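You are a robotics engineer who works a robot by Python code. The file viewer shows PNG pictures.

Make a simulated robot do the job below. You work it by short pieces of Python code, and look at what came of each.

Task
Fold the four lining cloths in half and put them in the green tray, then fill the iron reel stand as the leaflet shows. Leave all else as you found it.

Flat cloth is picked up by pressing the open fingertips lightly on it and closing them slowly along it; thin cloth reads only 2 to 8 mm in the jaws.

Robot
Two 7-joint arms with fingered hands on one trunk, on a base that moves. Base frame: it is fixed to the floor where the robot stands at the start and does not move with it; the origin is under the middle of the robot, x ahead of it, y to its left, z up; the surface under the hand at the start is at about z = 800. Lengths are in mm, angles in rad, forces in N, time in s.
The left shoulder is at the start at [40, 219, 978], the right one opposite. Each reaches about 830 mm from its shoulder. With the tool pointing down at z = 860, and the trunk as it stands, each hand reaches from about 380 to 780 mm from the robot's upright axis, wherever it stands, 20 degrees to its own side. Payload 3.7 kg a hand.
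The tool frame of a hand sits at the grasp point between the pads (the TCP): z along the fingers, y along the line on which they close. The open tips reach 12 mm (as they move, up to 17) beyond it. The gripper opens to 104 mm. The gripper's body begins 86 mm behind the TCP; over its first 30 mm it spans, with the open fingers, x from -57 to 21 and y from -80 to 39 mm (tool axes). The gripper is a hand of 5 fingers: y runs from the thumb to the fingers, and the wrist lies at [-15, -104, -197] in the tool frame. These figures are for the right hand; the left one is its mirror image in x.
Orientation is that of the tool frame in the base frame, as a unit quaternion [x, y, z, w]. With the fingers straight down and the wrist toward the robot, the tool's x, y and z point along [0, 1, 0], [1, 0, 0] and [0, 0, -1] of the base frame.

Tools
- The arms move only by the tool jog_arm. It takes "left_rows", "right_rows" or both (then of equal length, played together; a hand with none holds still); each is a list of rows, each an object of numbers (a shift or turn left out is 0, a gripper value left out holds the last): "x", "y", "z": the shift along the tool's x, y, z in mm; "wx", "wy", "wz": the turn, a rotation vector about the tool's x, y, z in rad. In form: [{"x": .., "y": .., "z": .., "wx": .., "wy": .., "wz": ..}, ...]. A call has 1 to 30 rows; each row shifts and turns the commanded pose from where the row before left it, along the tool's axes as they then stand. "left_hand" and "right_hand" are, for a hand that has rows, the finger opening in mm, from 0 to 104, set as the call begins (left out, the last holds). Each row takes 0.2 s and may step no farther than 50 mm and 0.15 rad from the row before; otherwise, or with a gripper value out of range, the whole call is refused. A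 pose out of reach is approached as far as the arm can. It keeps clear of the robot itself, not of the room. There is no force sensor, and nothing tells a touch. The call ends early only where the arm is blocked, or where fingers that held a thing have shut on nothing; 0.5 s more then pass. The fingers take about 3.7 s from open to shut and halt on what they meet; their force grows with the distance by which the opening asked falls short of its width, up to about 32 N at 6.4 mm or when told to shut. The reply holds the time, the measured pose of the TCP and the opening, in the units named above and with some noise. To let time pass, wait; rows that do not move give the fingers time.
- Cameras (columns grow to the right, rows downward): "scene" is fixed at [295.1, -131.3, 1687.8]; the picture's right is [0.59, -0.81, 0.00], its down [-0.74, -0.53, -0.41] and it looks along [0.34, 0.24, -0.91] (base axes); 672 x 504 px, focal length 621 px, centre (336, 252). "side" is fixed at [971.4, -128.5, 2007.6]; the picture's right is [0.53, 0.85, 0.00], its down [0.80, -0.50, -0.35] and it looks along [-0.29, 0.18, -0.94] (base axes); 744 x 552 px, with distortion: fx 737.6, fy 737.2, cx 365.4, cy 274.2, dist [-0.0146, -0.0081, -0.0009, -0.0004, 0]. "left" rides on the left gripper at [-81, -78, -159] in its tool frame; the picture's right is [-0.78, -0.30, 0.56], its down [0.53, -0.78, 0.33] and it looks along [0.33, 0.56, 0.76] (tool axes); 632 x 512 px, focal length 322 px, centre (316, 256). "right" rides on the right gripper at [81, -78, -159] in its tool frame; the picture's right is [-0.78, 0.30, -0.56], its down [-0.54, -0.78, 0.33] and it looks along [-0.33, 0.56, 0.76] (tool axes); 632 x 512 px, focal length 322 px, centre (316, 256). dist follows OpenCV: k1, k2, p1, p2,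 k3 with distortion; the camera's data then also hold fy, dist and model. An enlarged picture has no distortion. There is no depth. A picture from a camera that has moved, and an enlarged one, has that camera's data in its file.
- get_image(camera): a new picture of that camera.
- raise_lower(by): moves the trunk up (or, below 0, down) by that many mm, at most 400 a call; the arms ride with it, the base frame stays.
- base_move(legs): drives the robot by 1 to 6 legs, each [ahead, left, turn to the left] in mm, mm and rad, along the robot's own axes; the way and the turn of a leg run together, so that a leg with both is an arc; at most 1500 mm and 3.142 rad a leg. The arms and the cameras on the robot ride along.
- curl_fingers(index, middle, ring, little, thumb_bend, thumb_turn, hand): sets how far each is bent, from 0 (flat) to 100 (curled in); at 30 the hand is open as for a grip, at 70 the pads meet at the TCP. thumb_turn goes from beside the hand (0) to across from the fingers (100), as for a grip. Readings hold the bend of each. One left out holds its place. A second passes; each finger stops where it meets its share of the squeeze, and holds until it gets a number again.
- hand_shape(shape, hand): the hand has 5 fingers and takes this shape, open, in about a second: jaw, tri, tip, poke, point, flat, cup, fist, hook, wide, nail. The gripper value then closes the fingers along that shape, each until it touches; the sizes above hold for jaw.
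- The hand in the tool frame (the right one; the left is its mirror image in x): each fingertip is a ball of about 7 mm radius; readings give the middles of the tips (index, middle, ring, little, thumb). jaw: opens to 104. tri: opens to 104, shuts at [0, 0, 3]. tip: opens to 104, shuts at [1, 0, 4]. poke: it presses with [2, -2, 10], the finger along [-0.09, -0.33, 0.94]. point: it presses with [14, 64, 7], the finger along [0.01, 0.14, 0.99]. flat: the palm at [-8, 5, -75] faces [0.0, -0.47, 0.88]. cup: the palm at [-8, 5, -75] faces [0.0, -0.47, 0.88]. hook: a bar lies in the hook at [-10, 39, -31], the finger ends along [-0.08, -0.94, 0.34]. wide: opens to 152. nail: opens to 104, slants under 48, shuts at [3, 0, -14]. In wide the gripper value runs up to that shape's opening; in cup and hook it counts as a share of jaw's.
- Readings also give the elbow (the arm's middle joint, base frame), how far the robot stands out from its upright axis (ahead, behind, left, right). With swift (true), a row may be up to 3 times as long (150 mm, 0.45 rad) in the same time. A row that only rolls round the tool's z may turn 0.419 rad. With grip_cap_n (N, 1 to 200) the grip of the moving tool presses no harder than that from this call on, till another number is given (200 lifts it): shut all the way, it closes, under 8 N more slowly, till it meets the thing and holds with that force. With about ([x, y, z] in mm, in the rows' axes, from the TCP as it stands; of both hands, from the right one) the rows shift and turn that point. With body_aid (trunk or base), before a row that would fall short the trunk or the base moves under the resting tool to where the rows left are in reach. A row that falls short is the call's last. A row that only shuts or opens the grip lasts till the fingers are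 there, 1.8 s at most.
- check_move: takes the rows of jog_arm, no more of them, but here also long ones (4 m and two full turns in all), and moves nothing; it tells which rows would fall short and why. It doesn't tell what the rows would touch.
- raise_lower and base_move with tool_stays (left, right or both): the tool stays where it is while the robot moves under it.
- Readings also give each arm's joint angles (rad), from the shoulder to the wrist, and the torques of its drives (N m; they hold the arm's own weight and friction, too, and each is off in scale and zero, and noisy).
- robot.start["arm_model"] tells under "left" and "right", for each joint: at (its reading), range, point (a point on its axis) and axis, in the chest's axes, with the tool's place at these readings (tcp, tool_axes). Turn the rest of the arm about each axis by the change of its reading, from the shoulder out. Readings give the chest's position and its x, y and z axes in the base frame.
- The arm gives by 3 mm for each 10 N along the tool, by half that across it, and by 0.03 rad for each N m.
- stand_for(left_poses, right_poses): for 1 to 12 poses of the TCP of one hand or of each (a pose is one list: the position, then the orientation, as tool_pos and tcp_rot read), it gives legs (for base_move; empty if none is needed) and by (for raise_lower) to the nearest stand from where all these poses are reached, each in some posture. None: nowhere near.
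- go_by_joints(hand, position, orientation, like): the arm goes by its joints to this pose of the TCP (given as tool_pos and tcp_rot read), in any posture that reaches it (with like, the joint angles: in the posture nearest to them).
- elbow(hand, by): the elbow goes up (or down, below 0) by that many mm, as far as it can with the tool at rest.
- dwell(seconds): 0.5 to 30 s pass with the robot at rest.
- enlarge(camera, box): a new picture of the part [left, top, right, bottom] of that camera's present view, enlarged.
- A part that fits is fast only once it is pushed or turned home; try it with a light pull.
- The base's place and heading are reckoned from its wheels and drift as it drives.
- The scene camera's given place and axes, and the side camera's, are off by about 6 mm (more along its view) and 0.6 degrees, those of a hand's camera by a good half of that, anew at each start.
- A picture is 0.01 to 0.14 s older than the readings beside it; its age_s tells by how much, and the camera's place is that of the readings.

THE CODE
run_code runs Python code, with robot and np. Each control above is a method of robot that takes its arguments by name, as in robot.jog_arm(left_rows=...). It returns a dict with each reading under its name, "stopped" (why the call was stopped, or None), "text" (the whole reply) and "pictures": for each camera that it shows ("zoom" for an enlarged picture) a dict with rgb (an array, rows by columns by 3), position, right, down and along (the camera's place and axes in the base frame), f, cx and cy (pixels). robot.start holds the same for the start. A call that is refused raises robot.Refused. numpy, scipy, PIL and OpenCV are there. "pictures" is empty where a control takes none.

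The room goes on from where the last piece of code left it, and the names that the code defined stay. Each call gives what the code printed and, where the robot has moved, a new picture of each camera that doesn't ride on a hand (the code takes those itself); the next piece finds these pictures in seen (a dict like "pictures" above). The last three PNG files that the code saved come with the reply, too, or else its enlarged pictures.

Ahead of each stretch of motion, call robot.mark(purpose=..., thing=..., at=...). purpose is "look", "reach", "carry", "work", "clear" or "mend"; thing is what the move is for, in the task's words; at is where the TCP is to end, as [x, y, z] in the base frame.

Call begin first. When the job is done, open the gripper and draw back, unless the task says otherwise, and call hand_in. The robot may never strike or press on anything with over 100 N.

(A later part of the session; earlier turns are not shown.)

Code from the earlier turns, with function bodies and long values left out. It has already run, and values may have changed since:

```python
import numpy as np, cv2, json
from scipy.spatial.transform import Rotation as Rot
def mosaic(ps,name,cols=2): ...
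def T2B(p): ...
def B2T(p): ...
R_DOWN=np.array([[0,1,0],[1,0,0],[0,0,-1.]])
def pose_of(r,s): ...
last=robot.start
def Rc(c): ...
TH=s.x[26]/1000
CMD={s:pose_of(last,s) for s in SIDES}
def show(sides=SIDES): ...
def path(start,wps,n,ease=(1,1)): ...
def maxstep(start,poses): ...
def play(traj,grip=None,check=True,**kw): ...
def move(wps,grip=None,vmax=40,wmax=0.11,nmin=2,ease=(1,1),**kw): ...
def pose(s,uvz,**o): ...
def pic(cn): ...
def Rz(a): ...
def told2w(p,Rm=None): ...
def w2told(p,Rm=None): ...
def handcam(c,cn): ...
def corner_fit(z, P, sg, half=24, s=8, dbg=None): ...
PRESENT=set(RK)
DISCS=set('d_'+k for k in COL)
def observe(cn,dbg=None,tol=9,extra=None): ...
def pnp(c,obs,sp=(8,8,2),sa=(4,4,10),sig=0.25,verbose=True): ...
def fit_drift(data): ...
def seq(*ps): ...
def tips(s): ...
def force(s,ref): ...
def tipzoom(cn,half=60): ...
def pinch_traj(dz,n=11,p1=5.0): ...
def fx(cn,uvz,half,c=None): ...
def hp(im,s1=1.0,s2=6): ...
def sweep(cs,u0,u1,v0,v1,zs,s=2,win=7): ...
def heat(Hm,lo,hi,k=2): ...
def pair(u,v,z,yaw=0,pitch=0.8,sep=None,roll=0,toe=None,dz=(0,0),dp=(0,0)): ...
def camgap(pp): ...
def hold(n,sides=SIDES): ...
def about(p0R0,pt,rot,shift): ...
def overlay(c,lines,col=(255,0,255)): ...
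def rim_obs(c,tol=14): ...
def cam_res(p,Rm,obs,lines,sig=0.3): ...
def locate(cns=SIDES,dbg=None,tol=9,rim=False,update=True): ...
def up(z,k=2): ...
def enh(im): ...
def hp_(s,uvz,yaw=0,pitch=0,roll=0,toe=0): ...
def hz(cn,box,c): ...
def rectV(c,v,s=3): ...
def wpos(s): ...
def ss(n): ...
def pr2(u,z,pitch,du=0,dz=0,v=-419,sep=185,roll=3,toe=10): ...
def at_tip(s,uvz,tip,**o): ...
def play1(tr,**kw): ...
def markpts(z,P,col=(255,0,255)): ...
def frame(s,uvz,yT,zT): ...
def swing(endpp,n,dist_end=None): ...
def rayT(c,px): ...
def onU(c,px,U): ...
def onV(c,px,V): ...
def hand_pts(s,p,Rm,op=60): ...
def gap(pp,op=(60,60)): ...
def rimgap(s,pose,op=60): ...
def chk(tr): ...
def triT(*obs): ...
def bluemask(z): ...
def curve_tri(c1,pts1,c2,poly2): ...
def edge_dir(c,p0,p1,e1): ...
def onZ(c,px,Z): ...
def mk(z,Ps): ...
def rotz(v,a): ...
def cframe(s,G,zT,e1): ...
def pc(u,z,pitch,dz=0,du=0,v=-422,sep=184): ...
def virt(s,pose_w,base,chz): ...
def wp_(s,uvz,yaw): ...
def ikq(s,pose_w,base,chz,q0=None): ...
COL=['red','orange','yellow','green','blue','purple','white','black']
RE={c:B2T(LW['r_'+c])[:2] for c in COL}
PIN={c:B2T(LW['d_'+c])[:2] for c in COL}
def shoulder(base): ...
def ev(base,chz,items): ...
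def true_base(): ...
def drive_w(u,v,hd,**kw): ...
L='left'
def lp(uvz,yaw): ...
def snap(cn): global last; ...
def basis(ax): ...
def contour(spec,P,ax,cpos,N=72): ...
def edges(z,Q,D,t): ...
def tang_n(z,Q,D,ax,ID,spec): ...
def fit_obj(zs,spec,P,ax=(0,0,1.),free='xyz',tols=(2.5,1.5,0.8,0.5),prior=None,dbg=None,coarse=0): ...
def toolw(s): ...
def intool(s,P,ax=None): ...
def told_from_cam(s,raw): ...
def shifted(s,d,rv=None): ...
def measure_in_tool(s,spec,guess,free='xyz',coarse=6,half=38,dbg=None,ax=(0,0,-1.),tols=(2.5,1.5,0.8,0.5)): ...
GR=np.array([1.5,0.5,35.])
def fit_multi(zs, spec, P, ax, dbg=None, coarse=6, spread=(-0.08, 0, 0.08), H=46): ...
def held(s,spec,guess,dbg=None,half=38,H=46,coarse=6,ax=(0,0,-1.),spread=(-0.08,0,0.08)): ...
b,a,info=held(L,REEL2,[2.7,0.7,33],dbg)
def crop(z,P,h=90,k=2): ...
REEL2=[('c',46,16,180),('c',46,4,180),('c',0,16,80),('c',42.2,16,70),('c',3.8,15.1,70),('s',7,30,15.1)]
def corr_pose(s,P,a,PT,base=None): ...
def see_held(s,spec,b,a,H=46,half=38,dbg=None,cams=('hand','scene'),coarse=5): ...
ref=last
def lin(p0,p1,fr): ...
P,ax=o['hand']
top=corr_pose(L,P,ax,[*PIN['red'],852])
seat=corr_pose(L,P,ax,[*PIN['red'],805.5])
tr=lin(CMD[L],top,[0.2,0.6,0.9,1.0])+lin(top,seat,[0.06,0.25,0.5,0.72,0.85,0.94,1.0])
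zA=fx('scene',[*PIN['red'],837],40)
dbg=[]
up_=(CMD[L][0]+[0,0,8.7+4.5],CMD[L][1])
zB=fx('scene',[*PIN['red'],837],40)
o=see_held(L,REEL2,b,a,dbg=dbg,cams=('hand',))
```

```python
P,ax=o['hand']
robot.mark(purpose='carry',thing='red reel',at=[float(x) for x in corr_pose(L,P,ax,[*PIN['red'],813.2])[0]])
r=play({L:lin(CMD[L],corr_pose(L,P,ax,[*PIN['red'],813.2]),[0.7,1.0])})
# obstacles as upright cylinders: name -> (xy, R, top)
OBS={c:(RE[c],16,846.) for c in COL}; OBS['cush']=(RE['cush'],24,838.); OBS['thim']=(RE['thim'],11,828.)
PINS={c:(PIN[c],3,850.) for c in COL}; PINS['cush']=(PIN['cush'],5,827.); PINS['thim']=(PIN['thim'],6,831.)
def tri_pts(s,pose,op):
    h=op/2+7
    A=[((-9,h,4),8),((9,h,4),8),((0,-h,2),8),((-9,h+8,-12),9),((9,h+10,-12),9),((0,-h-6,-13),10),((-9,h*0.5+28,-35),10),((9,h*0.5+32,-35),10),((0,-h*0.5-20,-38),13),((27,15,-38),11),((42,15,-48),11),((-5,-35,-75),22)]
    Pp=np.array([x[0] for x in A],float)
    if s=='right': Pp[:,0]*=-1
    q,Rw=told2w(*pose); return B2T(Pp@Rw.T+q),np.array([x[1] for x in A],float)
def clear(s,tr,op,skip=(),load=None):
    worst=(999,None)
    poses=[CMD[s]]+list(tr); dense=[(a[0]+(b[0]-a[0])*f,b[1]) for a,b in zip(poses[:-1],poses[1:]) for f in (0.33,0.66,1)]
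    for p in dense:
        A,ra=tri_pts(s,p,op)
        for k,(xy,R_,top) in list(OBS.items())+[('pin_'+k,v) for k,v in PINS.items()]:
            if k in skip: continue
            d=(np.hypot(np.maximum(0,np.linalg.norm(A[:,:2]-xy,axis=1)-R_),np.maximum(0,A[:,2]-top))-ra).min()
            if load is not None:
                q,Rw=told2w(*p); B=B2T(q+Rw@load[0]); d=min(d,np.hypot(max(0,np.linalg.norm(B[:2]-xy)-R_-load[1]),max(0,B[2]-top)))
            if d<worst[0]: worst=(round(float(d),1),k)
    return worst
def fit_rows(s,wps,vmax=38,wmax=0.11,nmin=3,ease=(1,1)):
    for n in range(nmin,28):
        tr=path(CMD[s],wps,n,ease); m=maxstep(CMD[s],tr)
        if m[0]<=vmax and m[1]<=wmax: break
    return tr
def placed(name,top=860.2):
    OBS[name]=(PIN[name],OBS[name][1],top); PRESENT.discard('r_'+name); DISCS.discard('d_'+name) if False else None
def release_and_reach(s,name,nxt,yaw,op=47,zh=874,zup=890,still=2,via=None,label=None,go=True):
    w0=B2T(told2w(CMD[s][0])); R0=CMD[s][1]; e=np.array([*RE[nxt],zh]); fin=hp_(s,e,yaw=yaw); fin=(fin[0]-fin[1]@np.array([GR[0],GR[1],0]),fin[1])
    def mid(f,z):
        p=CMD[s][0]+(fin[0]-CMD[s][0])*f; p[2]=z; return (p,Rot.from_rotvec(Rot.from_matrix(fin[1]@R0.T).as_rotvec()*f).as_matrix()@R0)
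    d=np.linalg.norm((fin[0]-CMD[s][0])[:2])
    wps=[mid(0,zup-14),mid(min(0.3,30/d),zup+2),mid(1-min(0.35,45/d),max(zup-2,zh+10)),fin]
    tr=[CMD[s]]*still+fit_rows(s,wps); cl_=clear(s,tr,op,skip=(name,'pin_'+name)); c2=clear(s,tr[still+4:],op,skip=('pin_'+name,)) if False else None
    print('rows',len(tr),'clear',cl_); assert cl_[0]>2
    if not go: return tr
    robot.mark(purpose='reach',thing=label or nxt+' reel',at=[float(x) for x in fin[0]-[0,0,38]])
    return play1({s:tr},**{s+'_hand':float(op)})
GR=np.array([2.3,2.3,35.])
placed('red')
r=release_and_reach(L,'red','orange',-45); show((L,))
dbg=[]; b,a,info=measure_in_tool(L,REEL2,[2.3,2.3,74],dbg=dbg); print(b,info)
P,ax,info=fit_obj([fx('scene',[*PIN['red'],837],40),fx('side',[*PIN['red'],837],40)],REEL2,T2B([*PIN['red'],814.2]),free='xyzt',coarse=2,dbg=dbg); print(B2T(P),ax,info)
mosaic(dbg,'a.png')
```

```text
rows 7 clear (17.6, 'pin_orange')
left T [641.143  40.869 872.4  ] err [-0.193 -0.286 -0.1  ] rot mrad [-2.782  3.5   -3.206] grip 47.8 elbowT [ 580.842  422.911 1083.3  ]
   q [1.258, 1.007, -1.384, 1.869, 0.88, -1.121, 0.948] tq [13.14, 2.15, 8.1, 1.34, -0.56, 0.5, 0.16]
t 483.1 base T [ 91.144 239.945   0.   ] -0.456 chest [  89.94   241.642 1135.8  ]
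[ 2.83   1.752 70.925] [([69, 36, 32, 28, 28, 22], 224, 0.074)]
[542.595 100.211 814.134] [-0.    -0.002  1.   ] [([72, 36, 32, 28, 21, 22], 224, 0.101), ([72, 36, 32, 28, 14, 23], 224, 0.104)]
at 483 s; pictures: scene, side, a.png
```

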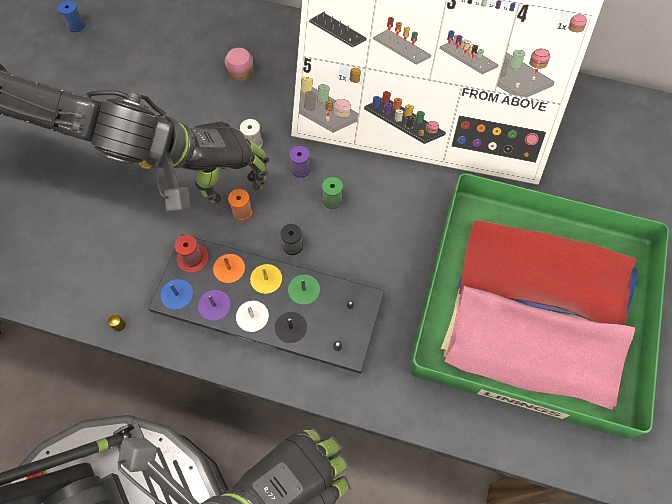

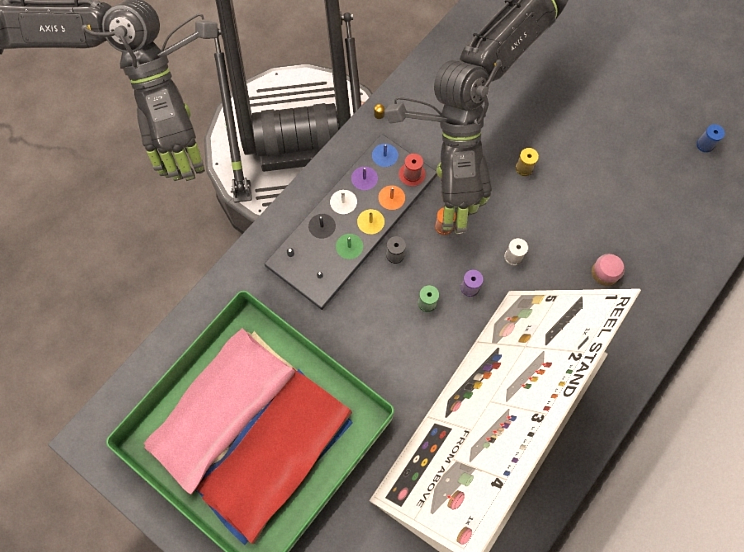

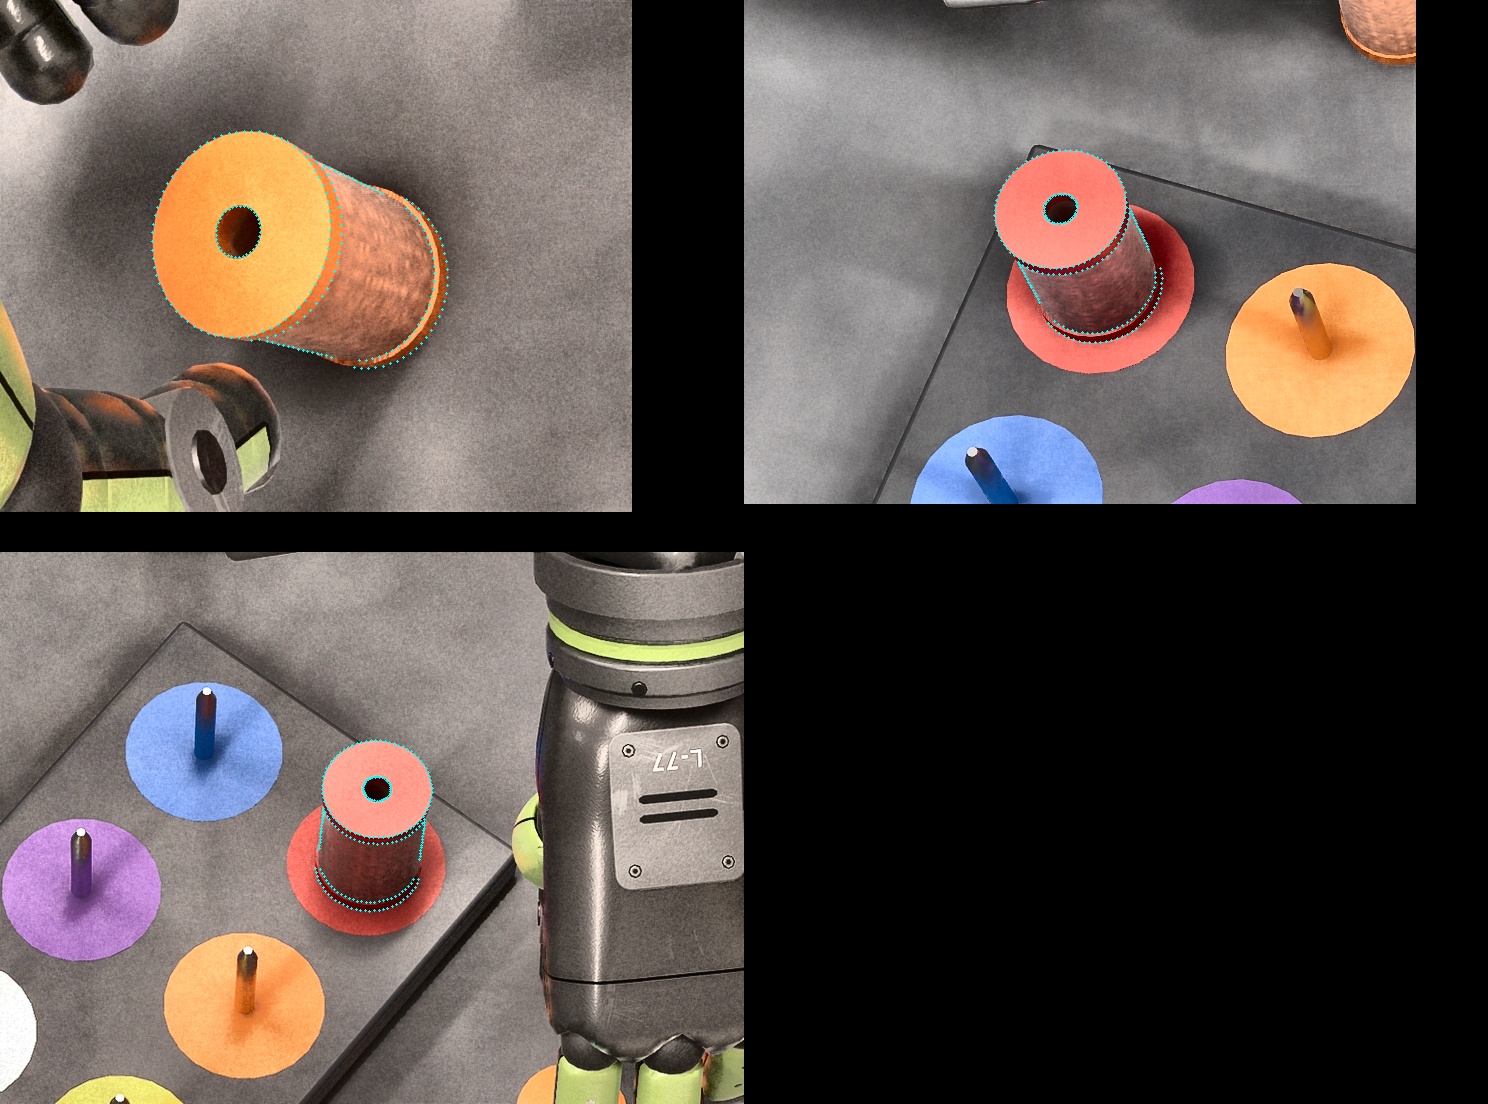

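```python
def upright_pose(s,b,a,PT,yaw):
    """told pose with the held thing (bottom b, axis a in the tool frame) upright at PT"""
    Rm=Rz(TH+np.radians(yaw))@R_DOWN; aw=Rm@a; w=np.cross(aw,[0,0,1.]); Rm=Rot.from_rotvec(w).as_matrix()@Rm
    return w2told(T2B(np.array(PT,float))-Rm@b,Rm)
def close_on(s,w=18.,cap=10):
    r=play1({s:[CMD[s]]*2},**{s+'_hand':float(w),'grip_cap_n':cap}); print('grip',r[s+'_grip_width']); return r
def carry(s,name,b,a,yaw,R_=16,zh=858,zc=878,label=None,go=True,zseat=814.2):
    fin=upright_pose(s,b,a,[*PIN[name],zh],yaw); p0,R0=CMD[s]; d=np.linalg.norm((fin[0]-p0)[:2]); dz=fin[0][2]-zh
    def mid(f,z):
        p=p0+(fin[0]-p0)*f; p[2]=z+dz; return (p,Rot.from_rotvec(Rot.from_matrix(fin[1]@R0.T).as_rotvec()*f).as_matrix()@R0)
    wps=[mid(min(0.05,3/d),835),mid(min(0.35,28/d),zc-8),mid(0.55,zc+2),mid(1-min(0.2,12/d),zc-6),fin]
    tr=fit_rows(s,wps,vmax=36); cl_=clear(s,tr,30,skip=(name,'pin_'+name),load=(b,R_)); print('rows',len(tr),'clear',cl_); assert cl_[0]>4
    if not go: return tr
    robot.mark(purpose='carry',thing=label or name+' reel',at=[float(x) for x in fin[0]-[0,0,zh-zseat]])
    PRESENT.discard('r_'+name)
    return play({s:tr})
def see2(s,spec,b,a,H=46,half=38,dbg=None,cams=('scene',),coarse=5,spread=(-0.04,0,0.04)):
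    c=locate(cns=(s,),tol=6)[s]; pw,Rw=told2w(*told_from_cam(s,pic(s))); P0=pw+Rw@b; a0=Rw@a
    z=fx(s,B2T(P0+a0*H/2),half,c); P,ax,info=fit_multi([z],spec,P0,a0,H=H,coarse=coarse,spread=spread); print('  hand',B2T(P).round(2),B2T(ax).round(3),info)
    zs=[z]+[fx(cn,B2T(P+ax*H/2),half+7) for cn in cams]
    P2,ax2,info=fit_obj(zs,spec,P,ax,free='xyzt',tols=(1.0,0.6,0.4),dbg=dbg); print('  both',B2T(P2).round(2),B2T(ax2).round(3),info)
    return P2,ax2,np.linalg.norm(P2-P)
r=move({L:[shifted(L,b-GR)]},vmax=15,nmin=3)
close_on(L)
dbg=[]; b,a,info=held(L,REEL2,GR,dbg); print(b,a,info); assert 22<last['left_grip_width']<33
carry(L,'orange',b,a,-55); show((L,))
P,ax,dv=see2(L,REEL2,b,a,dbg=dbg); print(PIN['orange']); mosaic(dbg,'a.png')
```

```text
grip 25.3
[ 2.274  2.06  33.877] [-0.003 -0.019 -1.   ] [([72, 36, 32, 25, 28, 19], 224, 0.072)]
rows 6 clear (27.6, 'red')
left T [537.548  25.572 891.6  ] err [-0.212 -0.377 -0.316] rot mrad [-0.153  5.304  0.378] grip 25.1 elbowT [ 584.227  399.447 1082.2  ]
   q [1.288, 0.935, -1.388, 2.11, 0.88, -1.262, 1.031] tq [12.73, 2.08, 7.95, 1.02, -0.45, 0.48, 0.05]
t 487.0 base T [ 91.144 239.945   0.   ] -0.456 chest [  89.935  241.326 1135.3  ]
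drift T [ 3.567 -3.736  0.   ] mrad 30.5
  left rest [ 0.002 -0.003 -0.853] [ 1.399 -0.981  0.015] ['r_black', 'd_black', 'd_red', 'd_green', 'd_purple', 'd_white', 'd_yellow', 'd_orange', 'd_blue'] rim 0 rms 0.06
  hand [541.31  38.55 856.49] [-0.     0.005  1.   ] [([70, 36, 31, 26, 28, 19], 224, 0.095)]
  both [541.15  38.53 856.46] [-0.001  0.002  1.   ] [([68, 36, 31, 27, 28, 18], 224, 0.135), ([72, 36, 31, 28, 28, 17], 224, 0.113)]
[542.204  39.67 ]
at 487 s; pictures: scene, side, a.png
```

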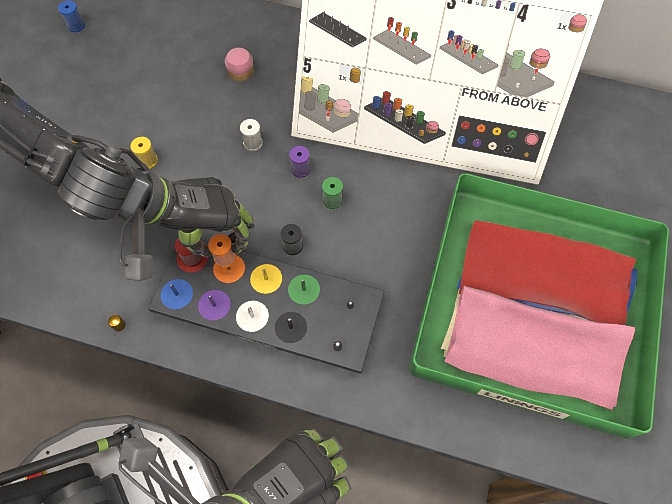

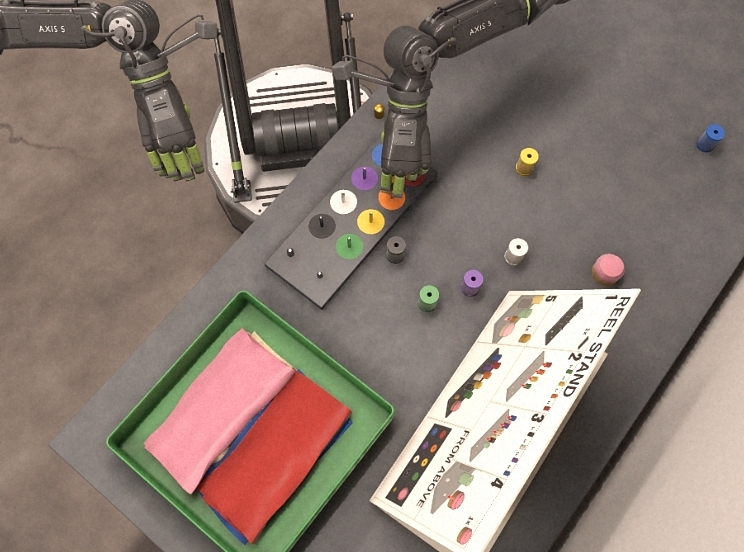

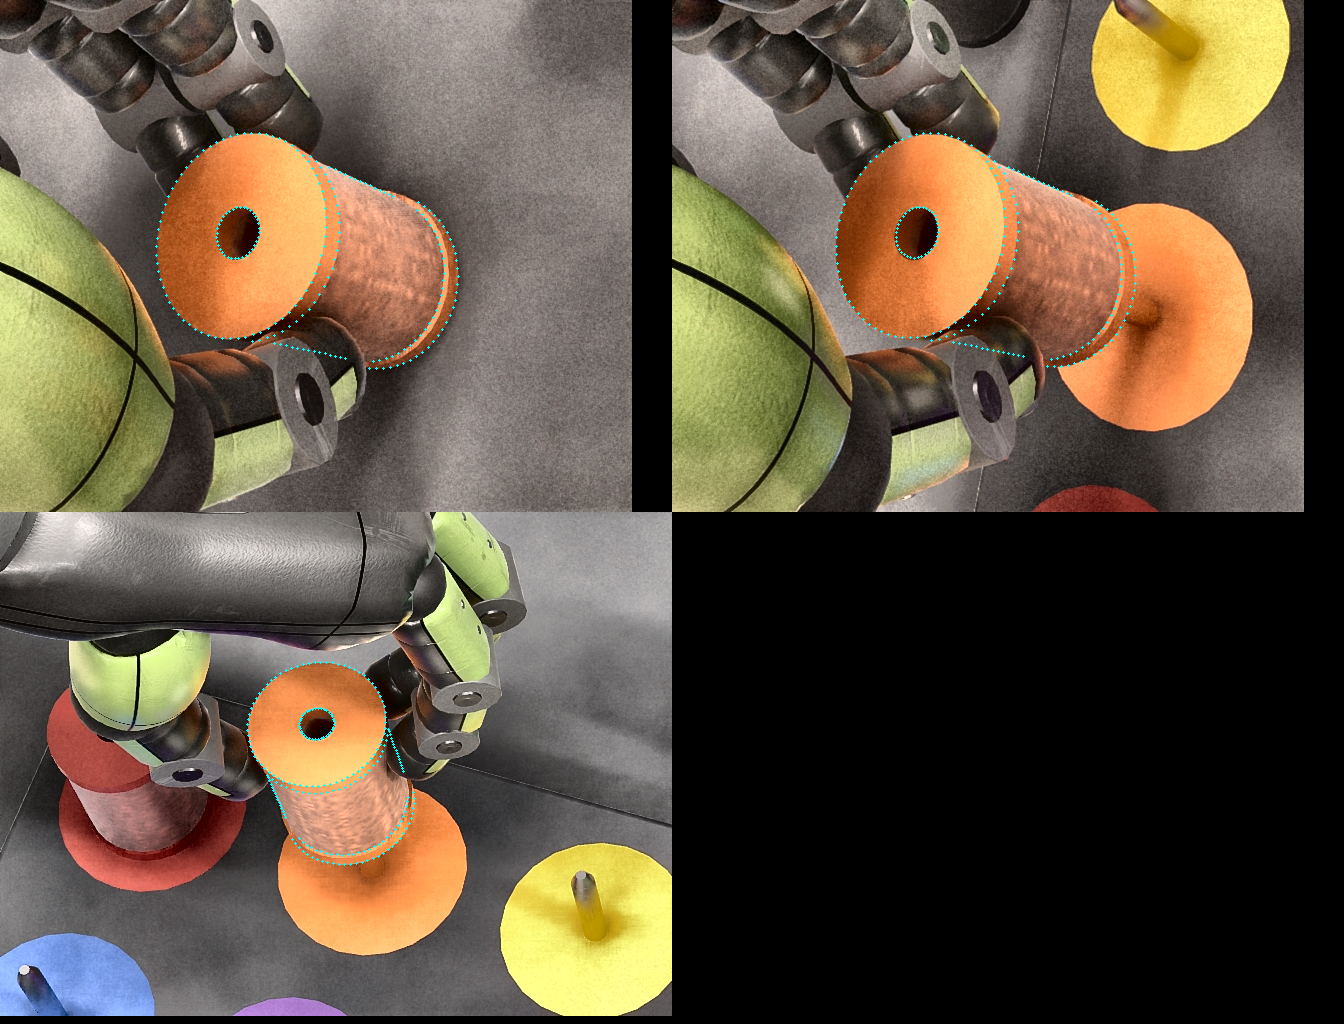

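```python
def seat_on(s,name,P,ax,ztip=849.7,zseat=814.2,over=1.2,fr=(0.12,0.33,0.58,0.8,0.94,1.0)):
    ent=corr_pose(s,P,ax,[*PIN[name],ztip+2.5]); seat=corr_pose(s,P,ax,[*PIN[name],zseat-over])
    assert np.linalg.norm(B2T(P)[:2]-PIN[name])<6
    tr=[ent]+lin(ent,seat,fr); cl_=clear(s,tr,30,skip=(name,'pin_'+name)); assert cl_[0]>1,cl_
    r=play({s:tr}); e=pose_of(r,s)[0]-CMD[s][0]; print('seat err',B2T(e).round(1),cl_); return e
def release_and_reach(s,name,nxt,yaw,op=47,zg=836.5,zup=890,still=2,label=None,go=True,gr=None,stop=0,zover=873):
    gr=GR if gr is None else gr
    R0=CMD[s][1]; fin=hp_(s,[*RE[nxt],zg],yaw=yaw); fp=fin[0]-fin[1]@np.array([gr[0],gr[1],0]); fp[2]=zg; fin=(fp,fin[1])
    def mid(f,z):
        p=CMD[s][0]+(fin[0]-CMD[s][0])*f; p[2]=z; return (p,Rot.from_rotvec(Rot.from_matrix(fin[1]@R0.T).as_rotvec()*f).as_matrix()@R0)
    d=np.linalg.norm((fin[0]-CMD[s][0])[:2])
    wps=[mid(0,zup-16),mid(min(0.3,30/d),zup+2),mid(1-min(0.35,40/d),zup-1),mid(1,zover)]+([] if stop else [mid(1,(zover+zg)/2-4),fin])
    tr=[CMD[s]]*still+fit_rows(s,wps,vmax=30 if d<250 else 40,ease=(1,1.3)); cl_=clear(s,tr,op,skip=(name,'pin_'+name,nxt)); c2=clear(s,tr,op,skip=[k for k in list(OBS)+['pin_'+x for x in PINS] if k not in(name,nxt)])
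    print('rows',len(tr),'clear',cl_,c2); assert cl_[0]>2 and c2[0]>1
    if not go: return tr
    robot.mark(purpose='reach',thing=label or nxt+' reel',at=[float(x) for x in fin[0]])
    return play1({s:tr},**{s+'_hand':float(op)})
def check_seated(name,dbg=None,cams=('scene','side')):
    P,ax,info=fit_obj([fx(cn,[*PIN[name],837],40) for cn in cams],REEL2,T2B([*PIN[name],814.2]),free='xyzt',coarse=2,dbg=dbg); print(name,'on pin',(B2T(P)-[*PIN[name],814.2]).round(2),B2T(ax).round(3),info)
e=seat_on(L,'orange',P,ax)
P,ax,dv=see2(L,REEL2,b,a); assert abs(P[2]-814.2)<1.5 and e[2]<4
placed('orange')
r=release_and_reach(L,'orange','yellow',-35); show((L,))
dbg=[]; b,a,info=measure_in_tool(L,REEL2,GR,dbg=dbg); print(b,info)
check_seated('orange',dbg); mosaic(dbg,'a.png')
```

```text
seat err [-0.2 -0.   1. ] (14.9, 'red')
drift T [ 3.493 -3.246  0.   ] mrad 29.8
  left rest [-0.     0.001 -1.358] [ 1.725 -1.999 -0.038] ['r_green', 'r_black', 'd_black', 'd_red', 'd_green', 'd_purple', 'd_white', 'd_yellow', 'd_orange', 'd_blue'] rim 0 rms 0.06
  hand [542.75  40.38 814.25] [-0.003  0.003  1.   ] [([71, 36, 32, 25, 28, 19], 224, 0.091)]
  both [542.81  40.42 814.08] [-0.003 -0.     1.   ] [([70, 36, 32, 26, 28, 20], 224, 0.103), ([71, 36, 30, 28, 28, 15], 224, 0.098)]
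rows 14 clear (11.2, 'red') (5.0, 'yellow')
left T [692.595 224.832 836.5  ] err [ 0.033 -0.816  0.   ] rot mrad [ 0.166  6.322 -2.365] grip 47.1 elbowT [ 522.588  564.041 1120.   ]
   q [1.061, 1.508, -1.386, 1.99, 0.89, -0.822, 0.918] tq [8.26, 5.72, 7.95, 0.79, -0.47, 0.39, 0.15]
t 493.3 base T [ 91.144 239.945   0.   ] -0.456 chest [  89.924  242.496 1135.6  ]
[ 0.84   2.206 34.087] [([69, 36, 32, 28, 28, 24], 224, 0.078)]
orange on pin [ 0.48  0.78 -0.05] [-0.001 -0.002  1.   ] [([72, 36, 32, 28, 24, 26], 224, 0.08), ([72, 36, 30, 28, 23, 24], 224, 0.097)]
at 493 s; pictures: scene, side, a.png
```

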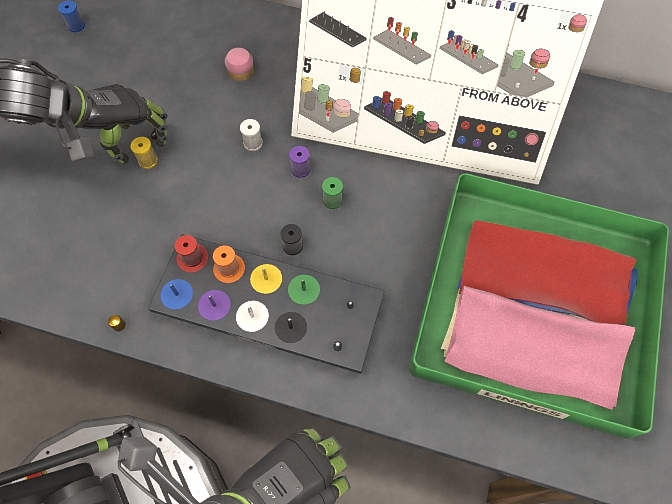

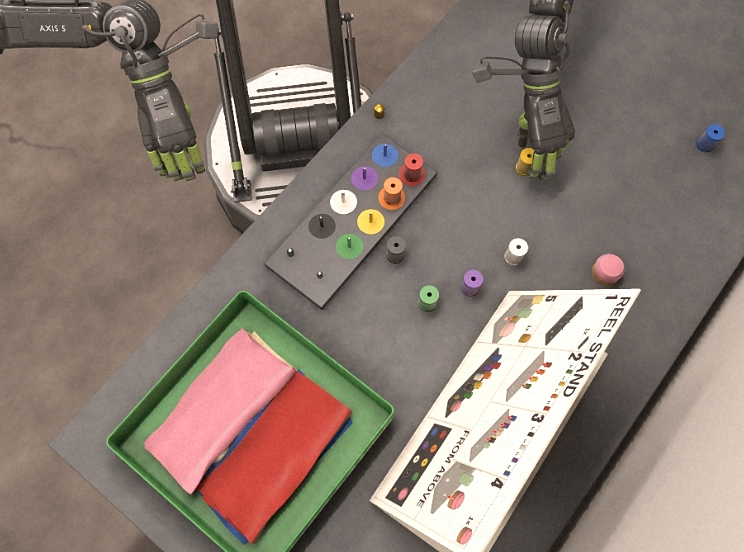

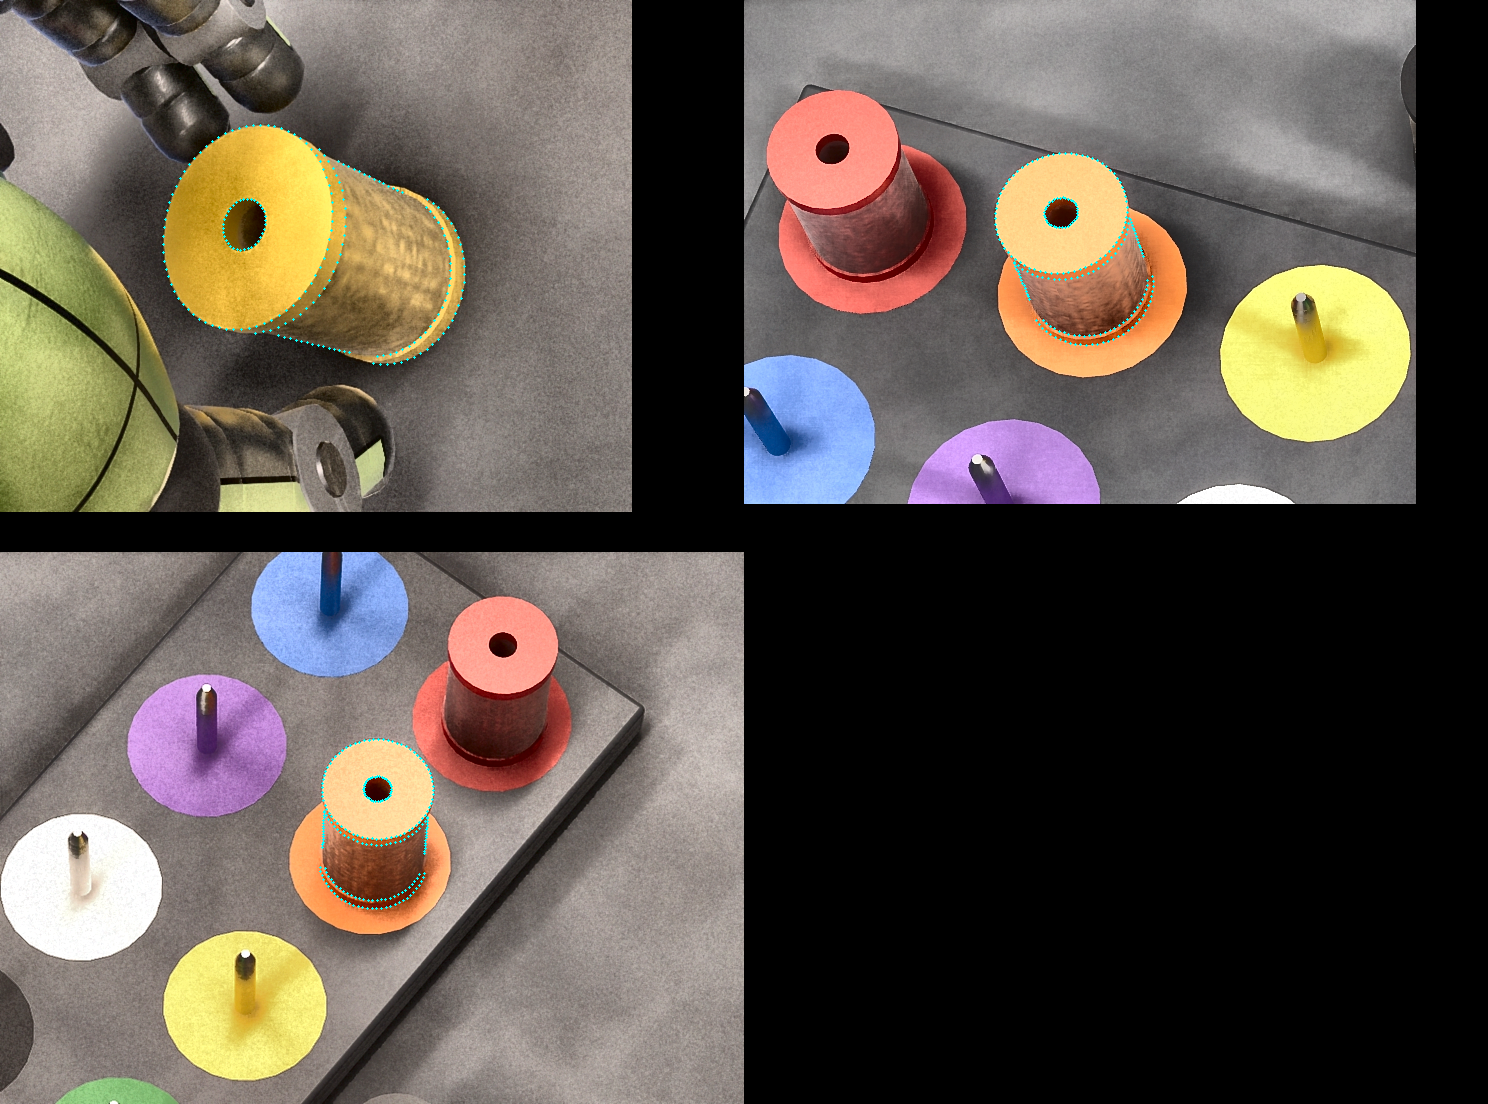

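```python
def do_reel(name,pyaw,nxt,nyaw,**kw):
    global b,a,P,ax
    dbg=[]
    close_on(L); assert 22<last['left_grip_width']<33
    b,a,info=held(L,REEL2,GR); print('in hand',b,a,info); assert sum(info[0][0])>160 and info[0][2]<0.125
    carry(L,name,b,a,pyaw); show((L,))
    P,ax,dv=see2(L,REEL2,b,a,dbg=dbg); print('  off',(B2T(P)[:2]-PIN[name]).round(1)); mosaic(dbg,'a.png'); assert dv<1.2 and np.linalg.norm(ax[:2])<0.05
    e=seat_on(L,name,P,ax)
    P,ax,dv=see2(L,REEL2,b,a); assert abs(P[2]-814.2)<1.5 and e[2]<4
    placed(name)
    if nxt:
        release_and_reach(L,name,nxt,nyaw,**kw); show((L,))
        if nxt in COL:
            g=GR+[0,0,CMD[L][0][2]-836.5]; b,a,info=measure_in_tool(L,REEL2,g,dbg=dbg); print('next',b,info)
        check_seated(name,dbg)
    mosaic(dbg[:3]+dbg[-1:],'a.png')
do_reel('yellow',-55,'green',-48)
```

```text
grip 23.2
in hand [ 1.365  1.044 34.424] [-0.002 -0.002 -1.   ] [([71, 36, 32, 28, 28, 22], 224, 0.065)]
rows 14 clear (15.2, 'orange')
left T [536.557 -32.827 893.   ] err [0.198 0.2   0.571] rot mrad [-2.624 -1.5    1.632] grip 23.9 elbowT [ 583.225  342.219 1074.9  ]
   q [1.297, 0.756, -1.386, 1.948, 0.838, -1.278, 1.035] tq [14.71, 1.33, 8.28, 1.31, -0.54, 0.48, 0.07]
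t 498.7 base T [ 91.144 239.945   0.   ] -0.456 chest [  89.802  240.949 1136.7  ]
drift T [ 3.435 -3.276  0.   ] mrad 30.2
  left rest [-0.    -0.    -0.827] [0.434 0.199 0.023] ['d_black', 'd_green', 'd_purple', 'd_white', 'd_yellow', 'd_orange'] rim 0 rms 0.03
  hand [541.24 -19.47 857.24] [-0.008 -0.007  1.   ] [([71, 36, 31, 28, 28, 20], 224, 0.088)]
  both [541.3  -19.51 856.84] [-0.008 -0.013  1.   ] [([70, 30, 32, 27, 28, 19], 224, 0.141), ([72, 36, 29, 27, 27, 23], 224, 0.134)]
  off [-0.9  0.8]
seat err [-0.7 -0.3  1. ] (14.5, 'orange')
drift T [ 3.466 -3.198  0.   ] mrad 29.7
  left rest [ 0.    0.   -0.86] [ 0.624 -0.374 -0.029] ['r_black', 'd_black', 'd_green', 'd_purple', 'd_white', 'd_yellow', 'd_orange'] rim 0 rms 0.05
  hand [541.86 -20.64 814.59] [-0.002  0.005  1.   ] [([71, 36, 32, 28, 28, 21], 224, 0.079)]
  both [542.04 -20.64 814.18] [-0.001  0.002  1.   ] [([71, 36, 32, 28, 28, 20], 224, 0.098), ([72, 36, 30, 28, 28, 27], 224, 0.108)]
rows 14 clear (11.0, 'orange') (5.0, 'green')
left T [699.403 -92.734 835.7  ] err [-0.002 -0.295 -0.8  ] rot mrad [ 2.328 -1.604  1.912] grip 47.6 elbowT [ 567.857  280.94  1058.9  ]
   q [1.278, 0.552, -1.377, 1.161, 0.951, -0.96, 0.648] tq [18.86, 1.66, 7.27, 1.86, -0.45, 0.68, 0.15]
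t 504.5 base T [ 91.144 239.945   0.   ] -0.456 chest [  90.207  240.594 1135.9  ]
next [ 2.685  3.926 35.058] [([71, 36, 31, 26, 28, 21], 224, 0.089)]
yellow on pin [-0.16 -0.28 -0.1 ] [-0.001 -0.002  1.   ] [([72, 36, 29, 25, 28, 22], 224, 0.078), ([38, 0, 28, 26, 26, 25], 224, 0.096)]
at 505 s; pictures: scene, side, a.png
```

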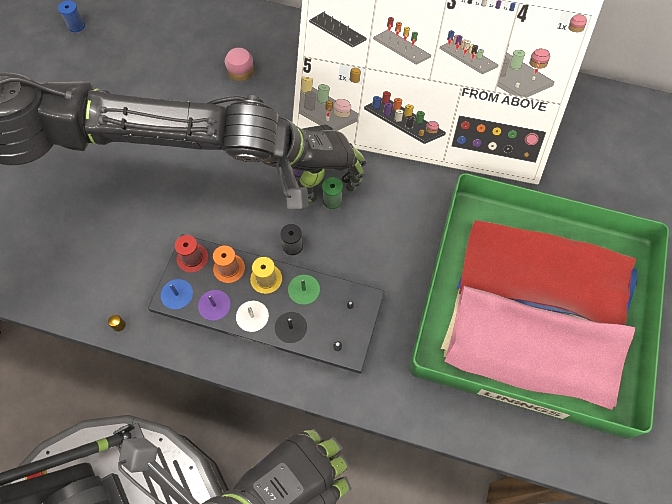

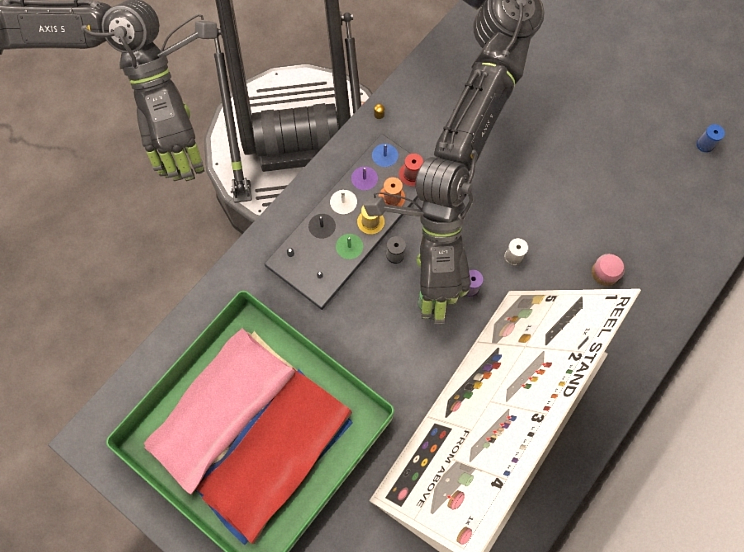

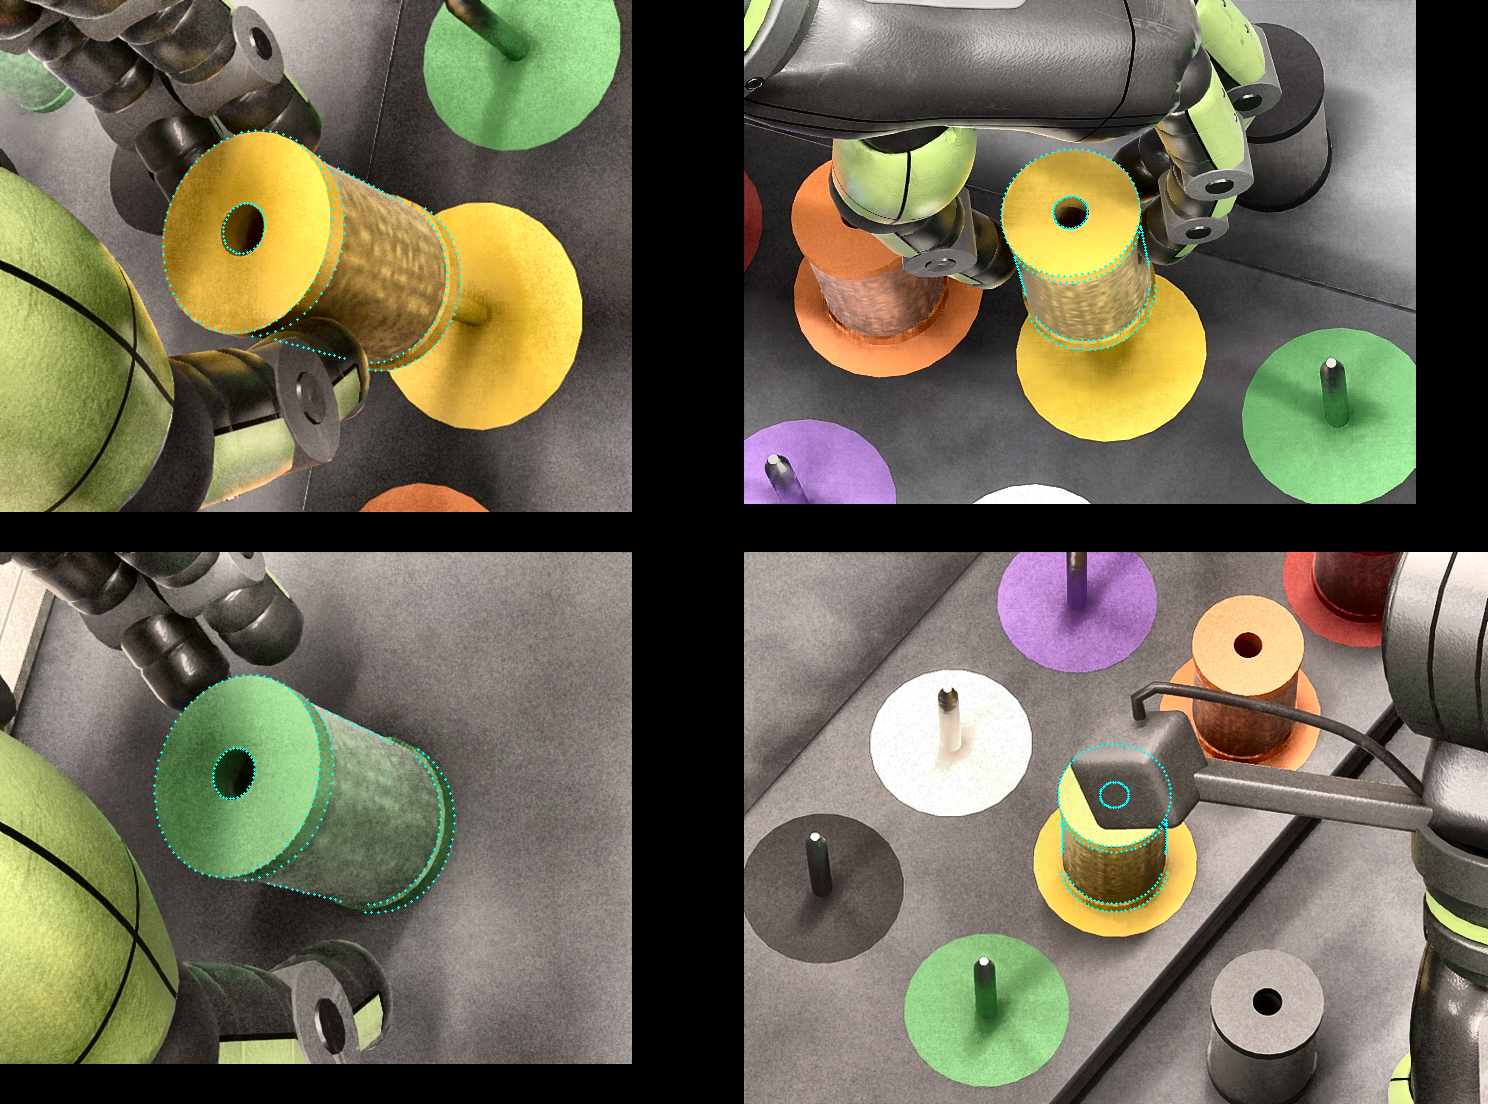

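```python
do_reel('green',-57,'blue',2,stop=1,zup=896)
```

```text
grip 26.2
in hand [ 2.014  3.176 33.152] [ 0.019 -0.057 -0.998] [([72, 36, 31, 26, 28, 21], 224, 0.084)]
rows 9 clear (28.0, 'yellow')
left T [532.954 -94.122 891.1  ] err [-0.337 -0.752 -0.136] rot mrad [ 2.559  0.797 -2.934] grip 25.8 elbowT [ 571.241  275.504 1082.   ]
   q [1.368, 0.546, -1.426, 1.682, 0.925, -1.274, 0.935] tq [17.17, 0.01, 8.0, 0.69, -0.5, 0.57, 0.06]
t 508.3 base T [ 91.144 239.945   0.   ] -0.456 chest [  89.796  240.633 1135.6  ]
drift T [ 2.147 -4.144  0.   ] mrad 33.6
  left rest [-0.003 -0.002 -0.211] [0.249 0.13  0.214] ['d_black', 'd_green', 'd_white', 'd_yellow', 'd_orange'] rim 0 rms 0.03
  hand [539.89 -79.23 856.98] [-0.001  0.004  1.   ] [([72, 36, 28, 27, 27, 17], 224, 0.097)]
  both [539.84 -79.19 856.91] [0.    0.001 1.   ] [([71, 35, 27, 26, 27, 17], 224, 0.114), ([71, 36, 28, 26, 28, 18], 224, 0.112)]
  off [-2.4  1.1]
seat err [ 0.3 -0.9  1. ] (15.3, 'yellow')
drift T [ 2.925 -2.634  0.   ] mrad 30.1
  left rest [ 0.002  0.004 -0.392] [ 0.191  0.18  -0.2  ] ['d_black', 'd_green', 'd_white', 'd_yellow'] rim 0 rms 0.04
  hand [543.28 -80.84 814.34] [0.001 0.004 1.   ] [([72, 36, 32, 25, 28, 21], 224, 0.094)]
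  both [543.31 -80.84 814.27] [-0.001  0.002  1.   ] [([71, 36, 32, 26, 28, 21], 224, 0.112), ([65, 36, 28, 28, 28, 15], 224, 0.116)]
rows 28 clear (11.4, 'yellow') (6.5, 'green')
left T [937.435 465.787 872.7  ] err [-0.41  -0.441 -0.3  ] rot mrad [-1.629 -1.159 -0.326] grip 47.6 elbowT [ 544.561  531.048 1114.   ]
   q [1.23, 1.382, -1.375, 0.843, 1.41, -0.803, 0.344] tq [9.72, 5.89, 6.38, -0.27, -0.17, 0.67, 0.16]
t 517.3 base T [ 91.144 239.945   0.   ] -0.456 chest [  90.628  242.99  1135.8  ]
next [ 2.567  1.462 70.903] [([61, 36, 32, 27, 28, 26], 224, 0.075)]
green on pin [ 1.08 -0.39 -0.1 ] [-0.001 -0.001  1.   ] [([72, 34, 31, 26, 25, 20], 224, 0.072), ([72, 36, 29, 26, 19, 23], 224, 0.085)]
at 517 s; pictures: scene, side, a.png
```

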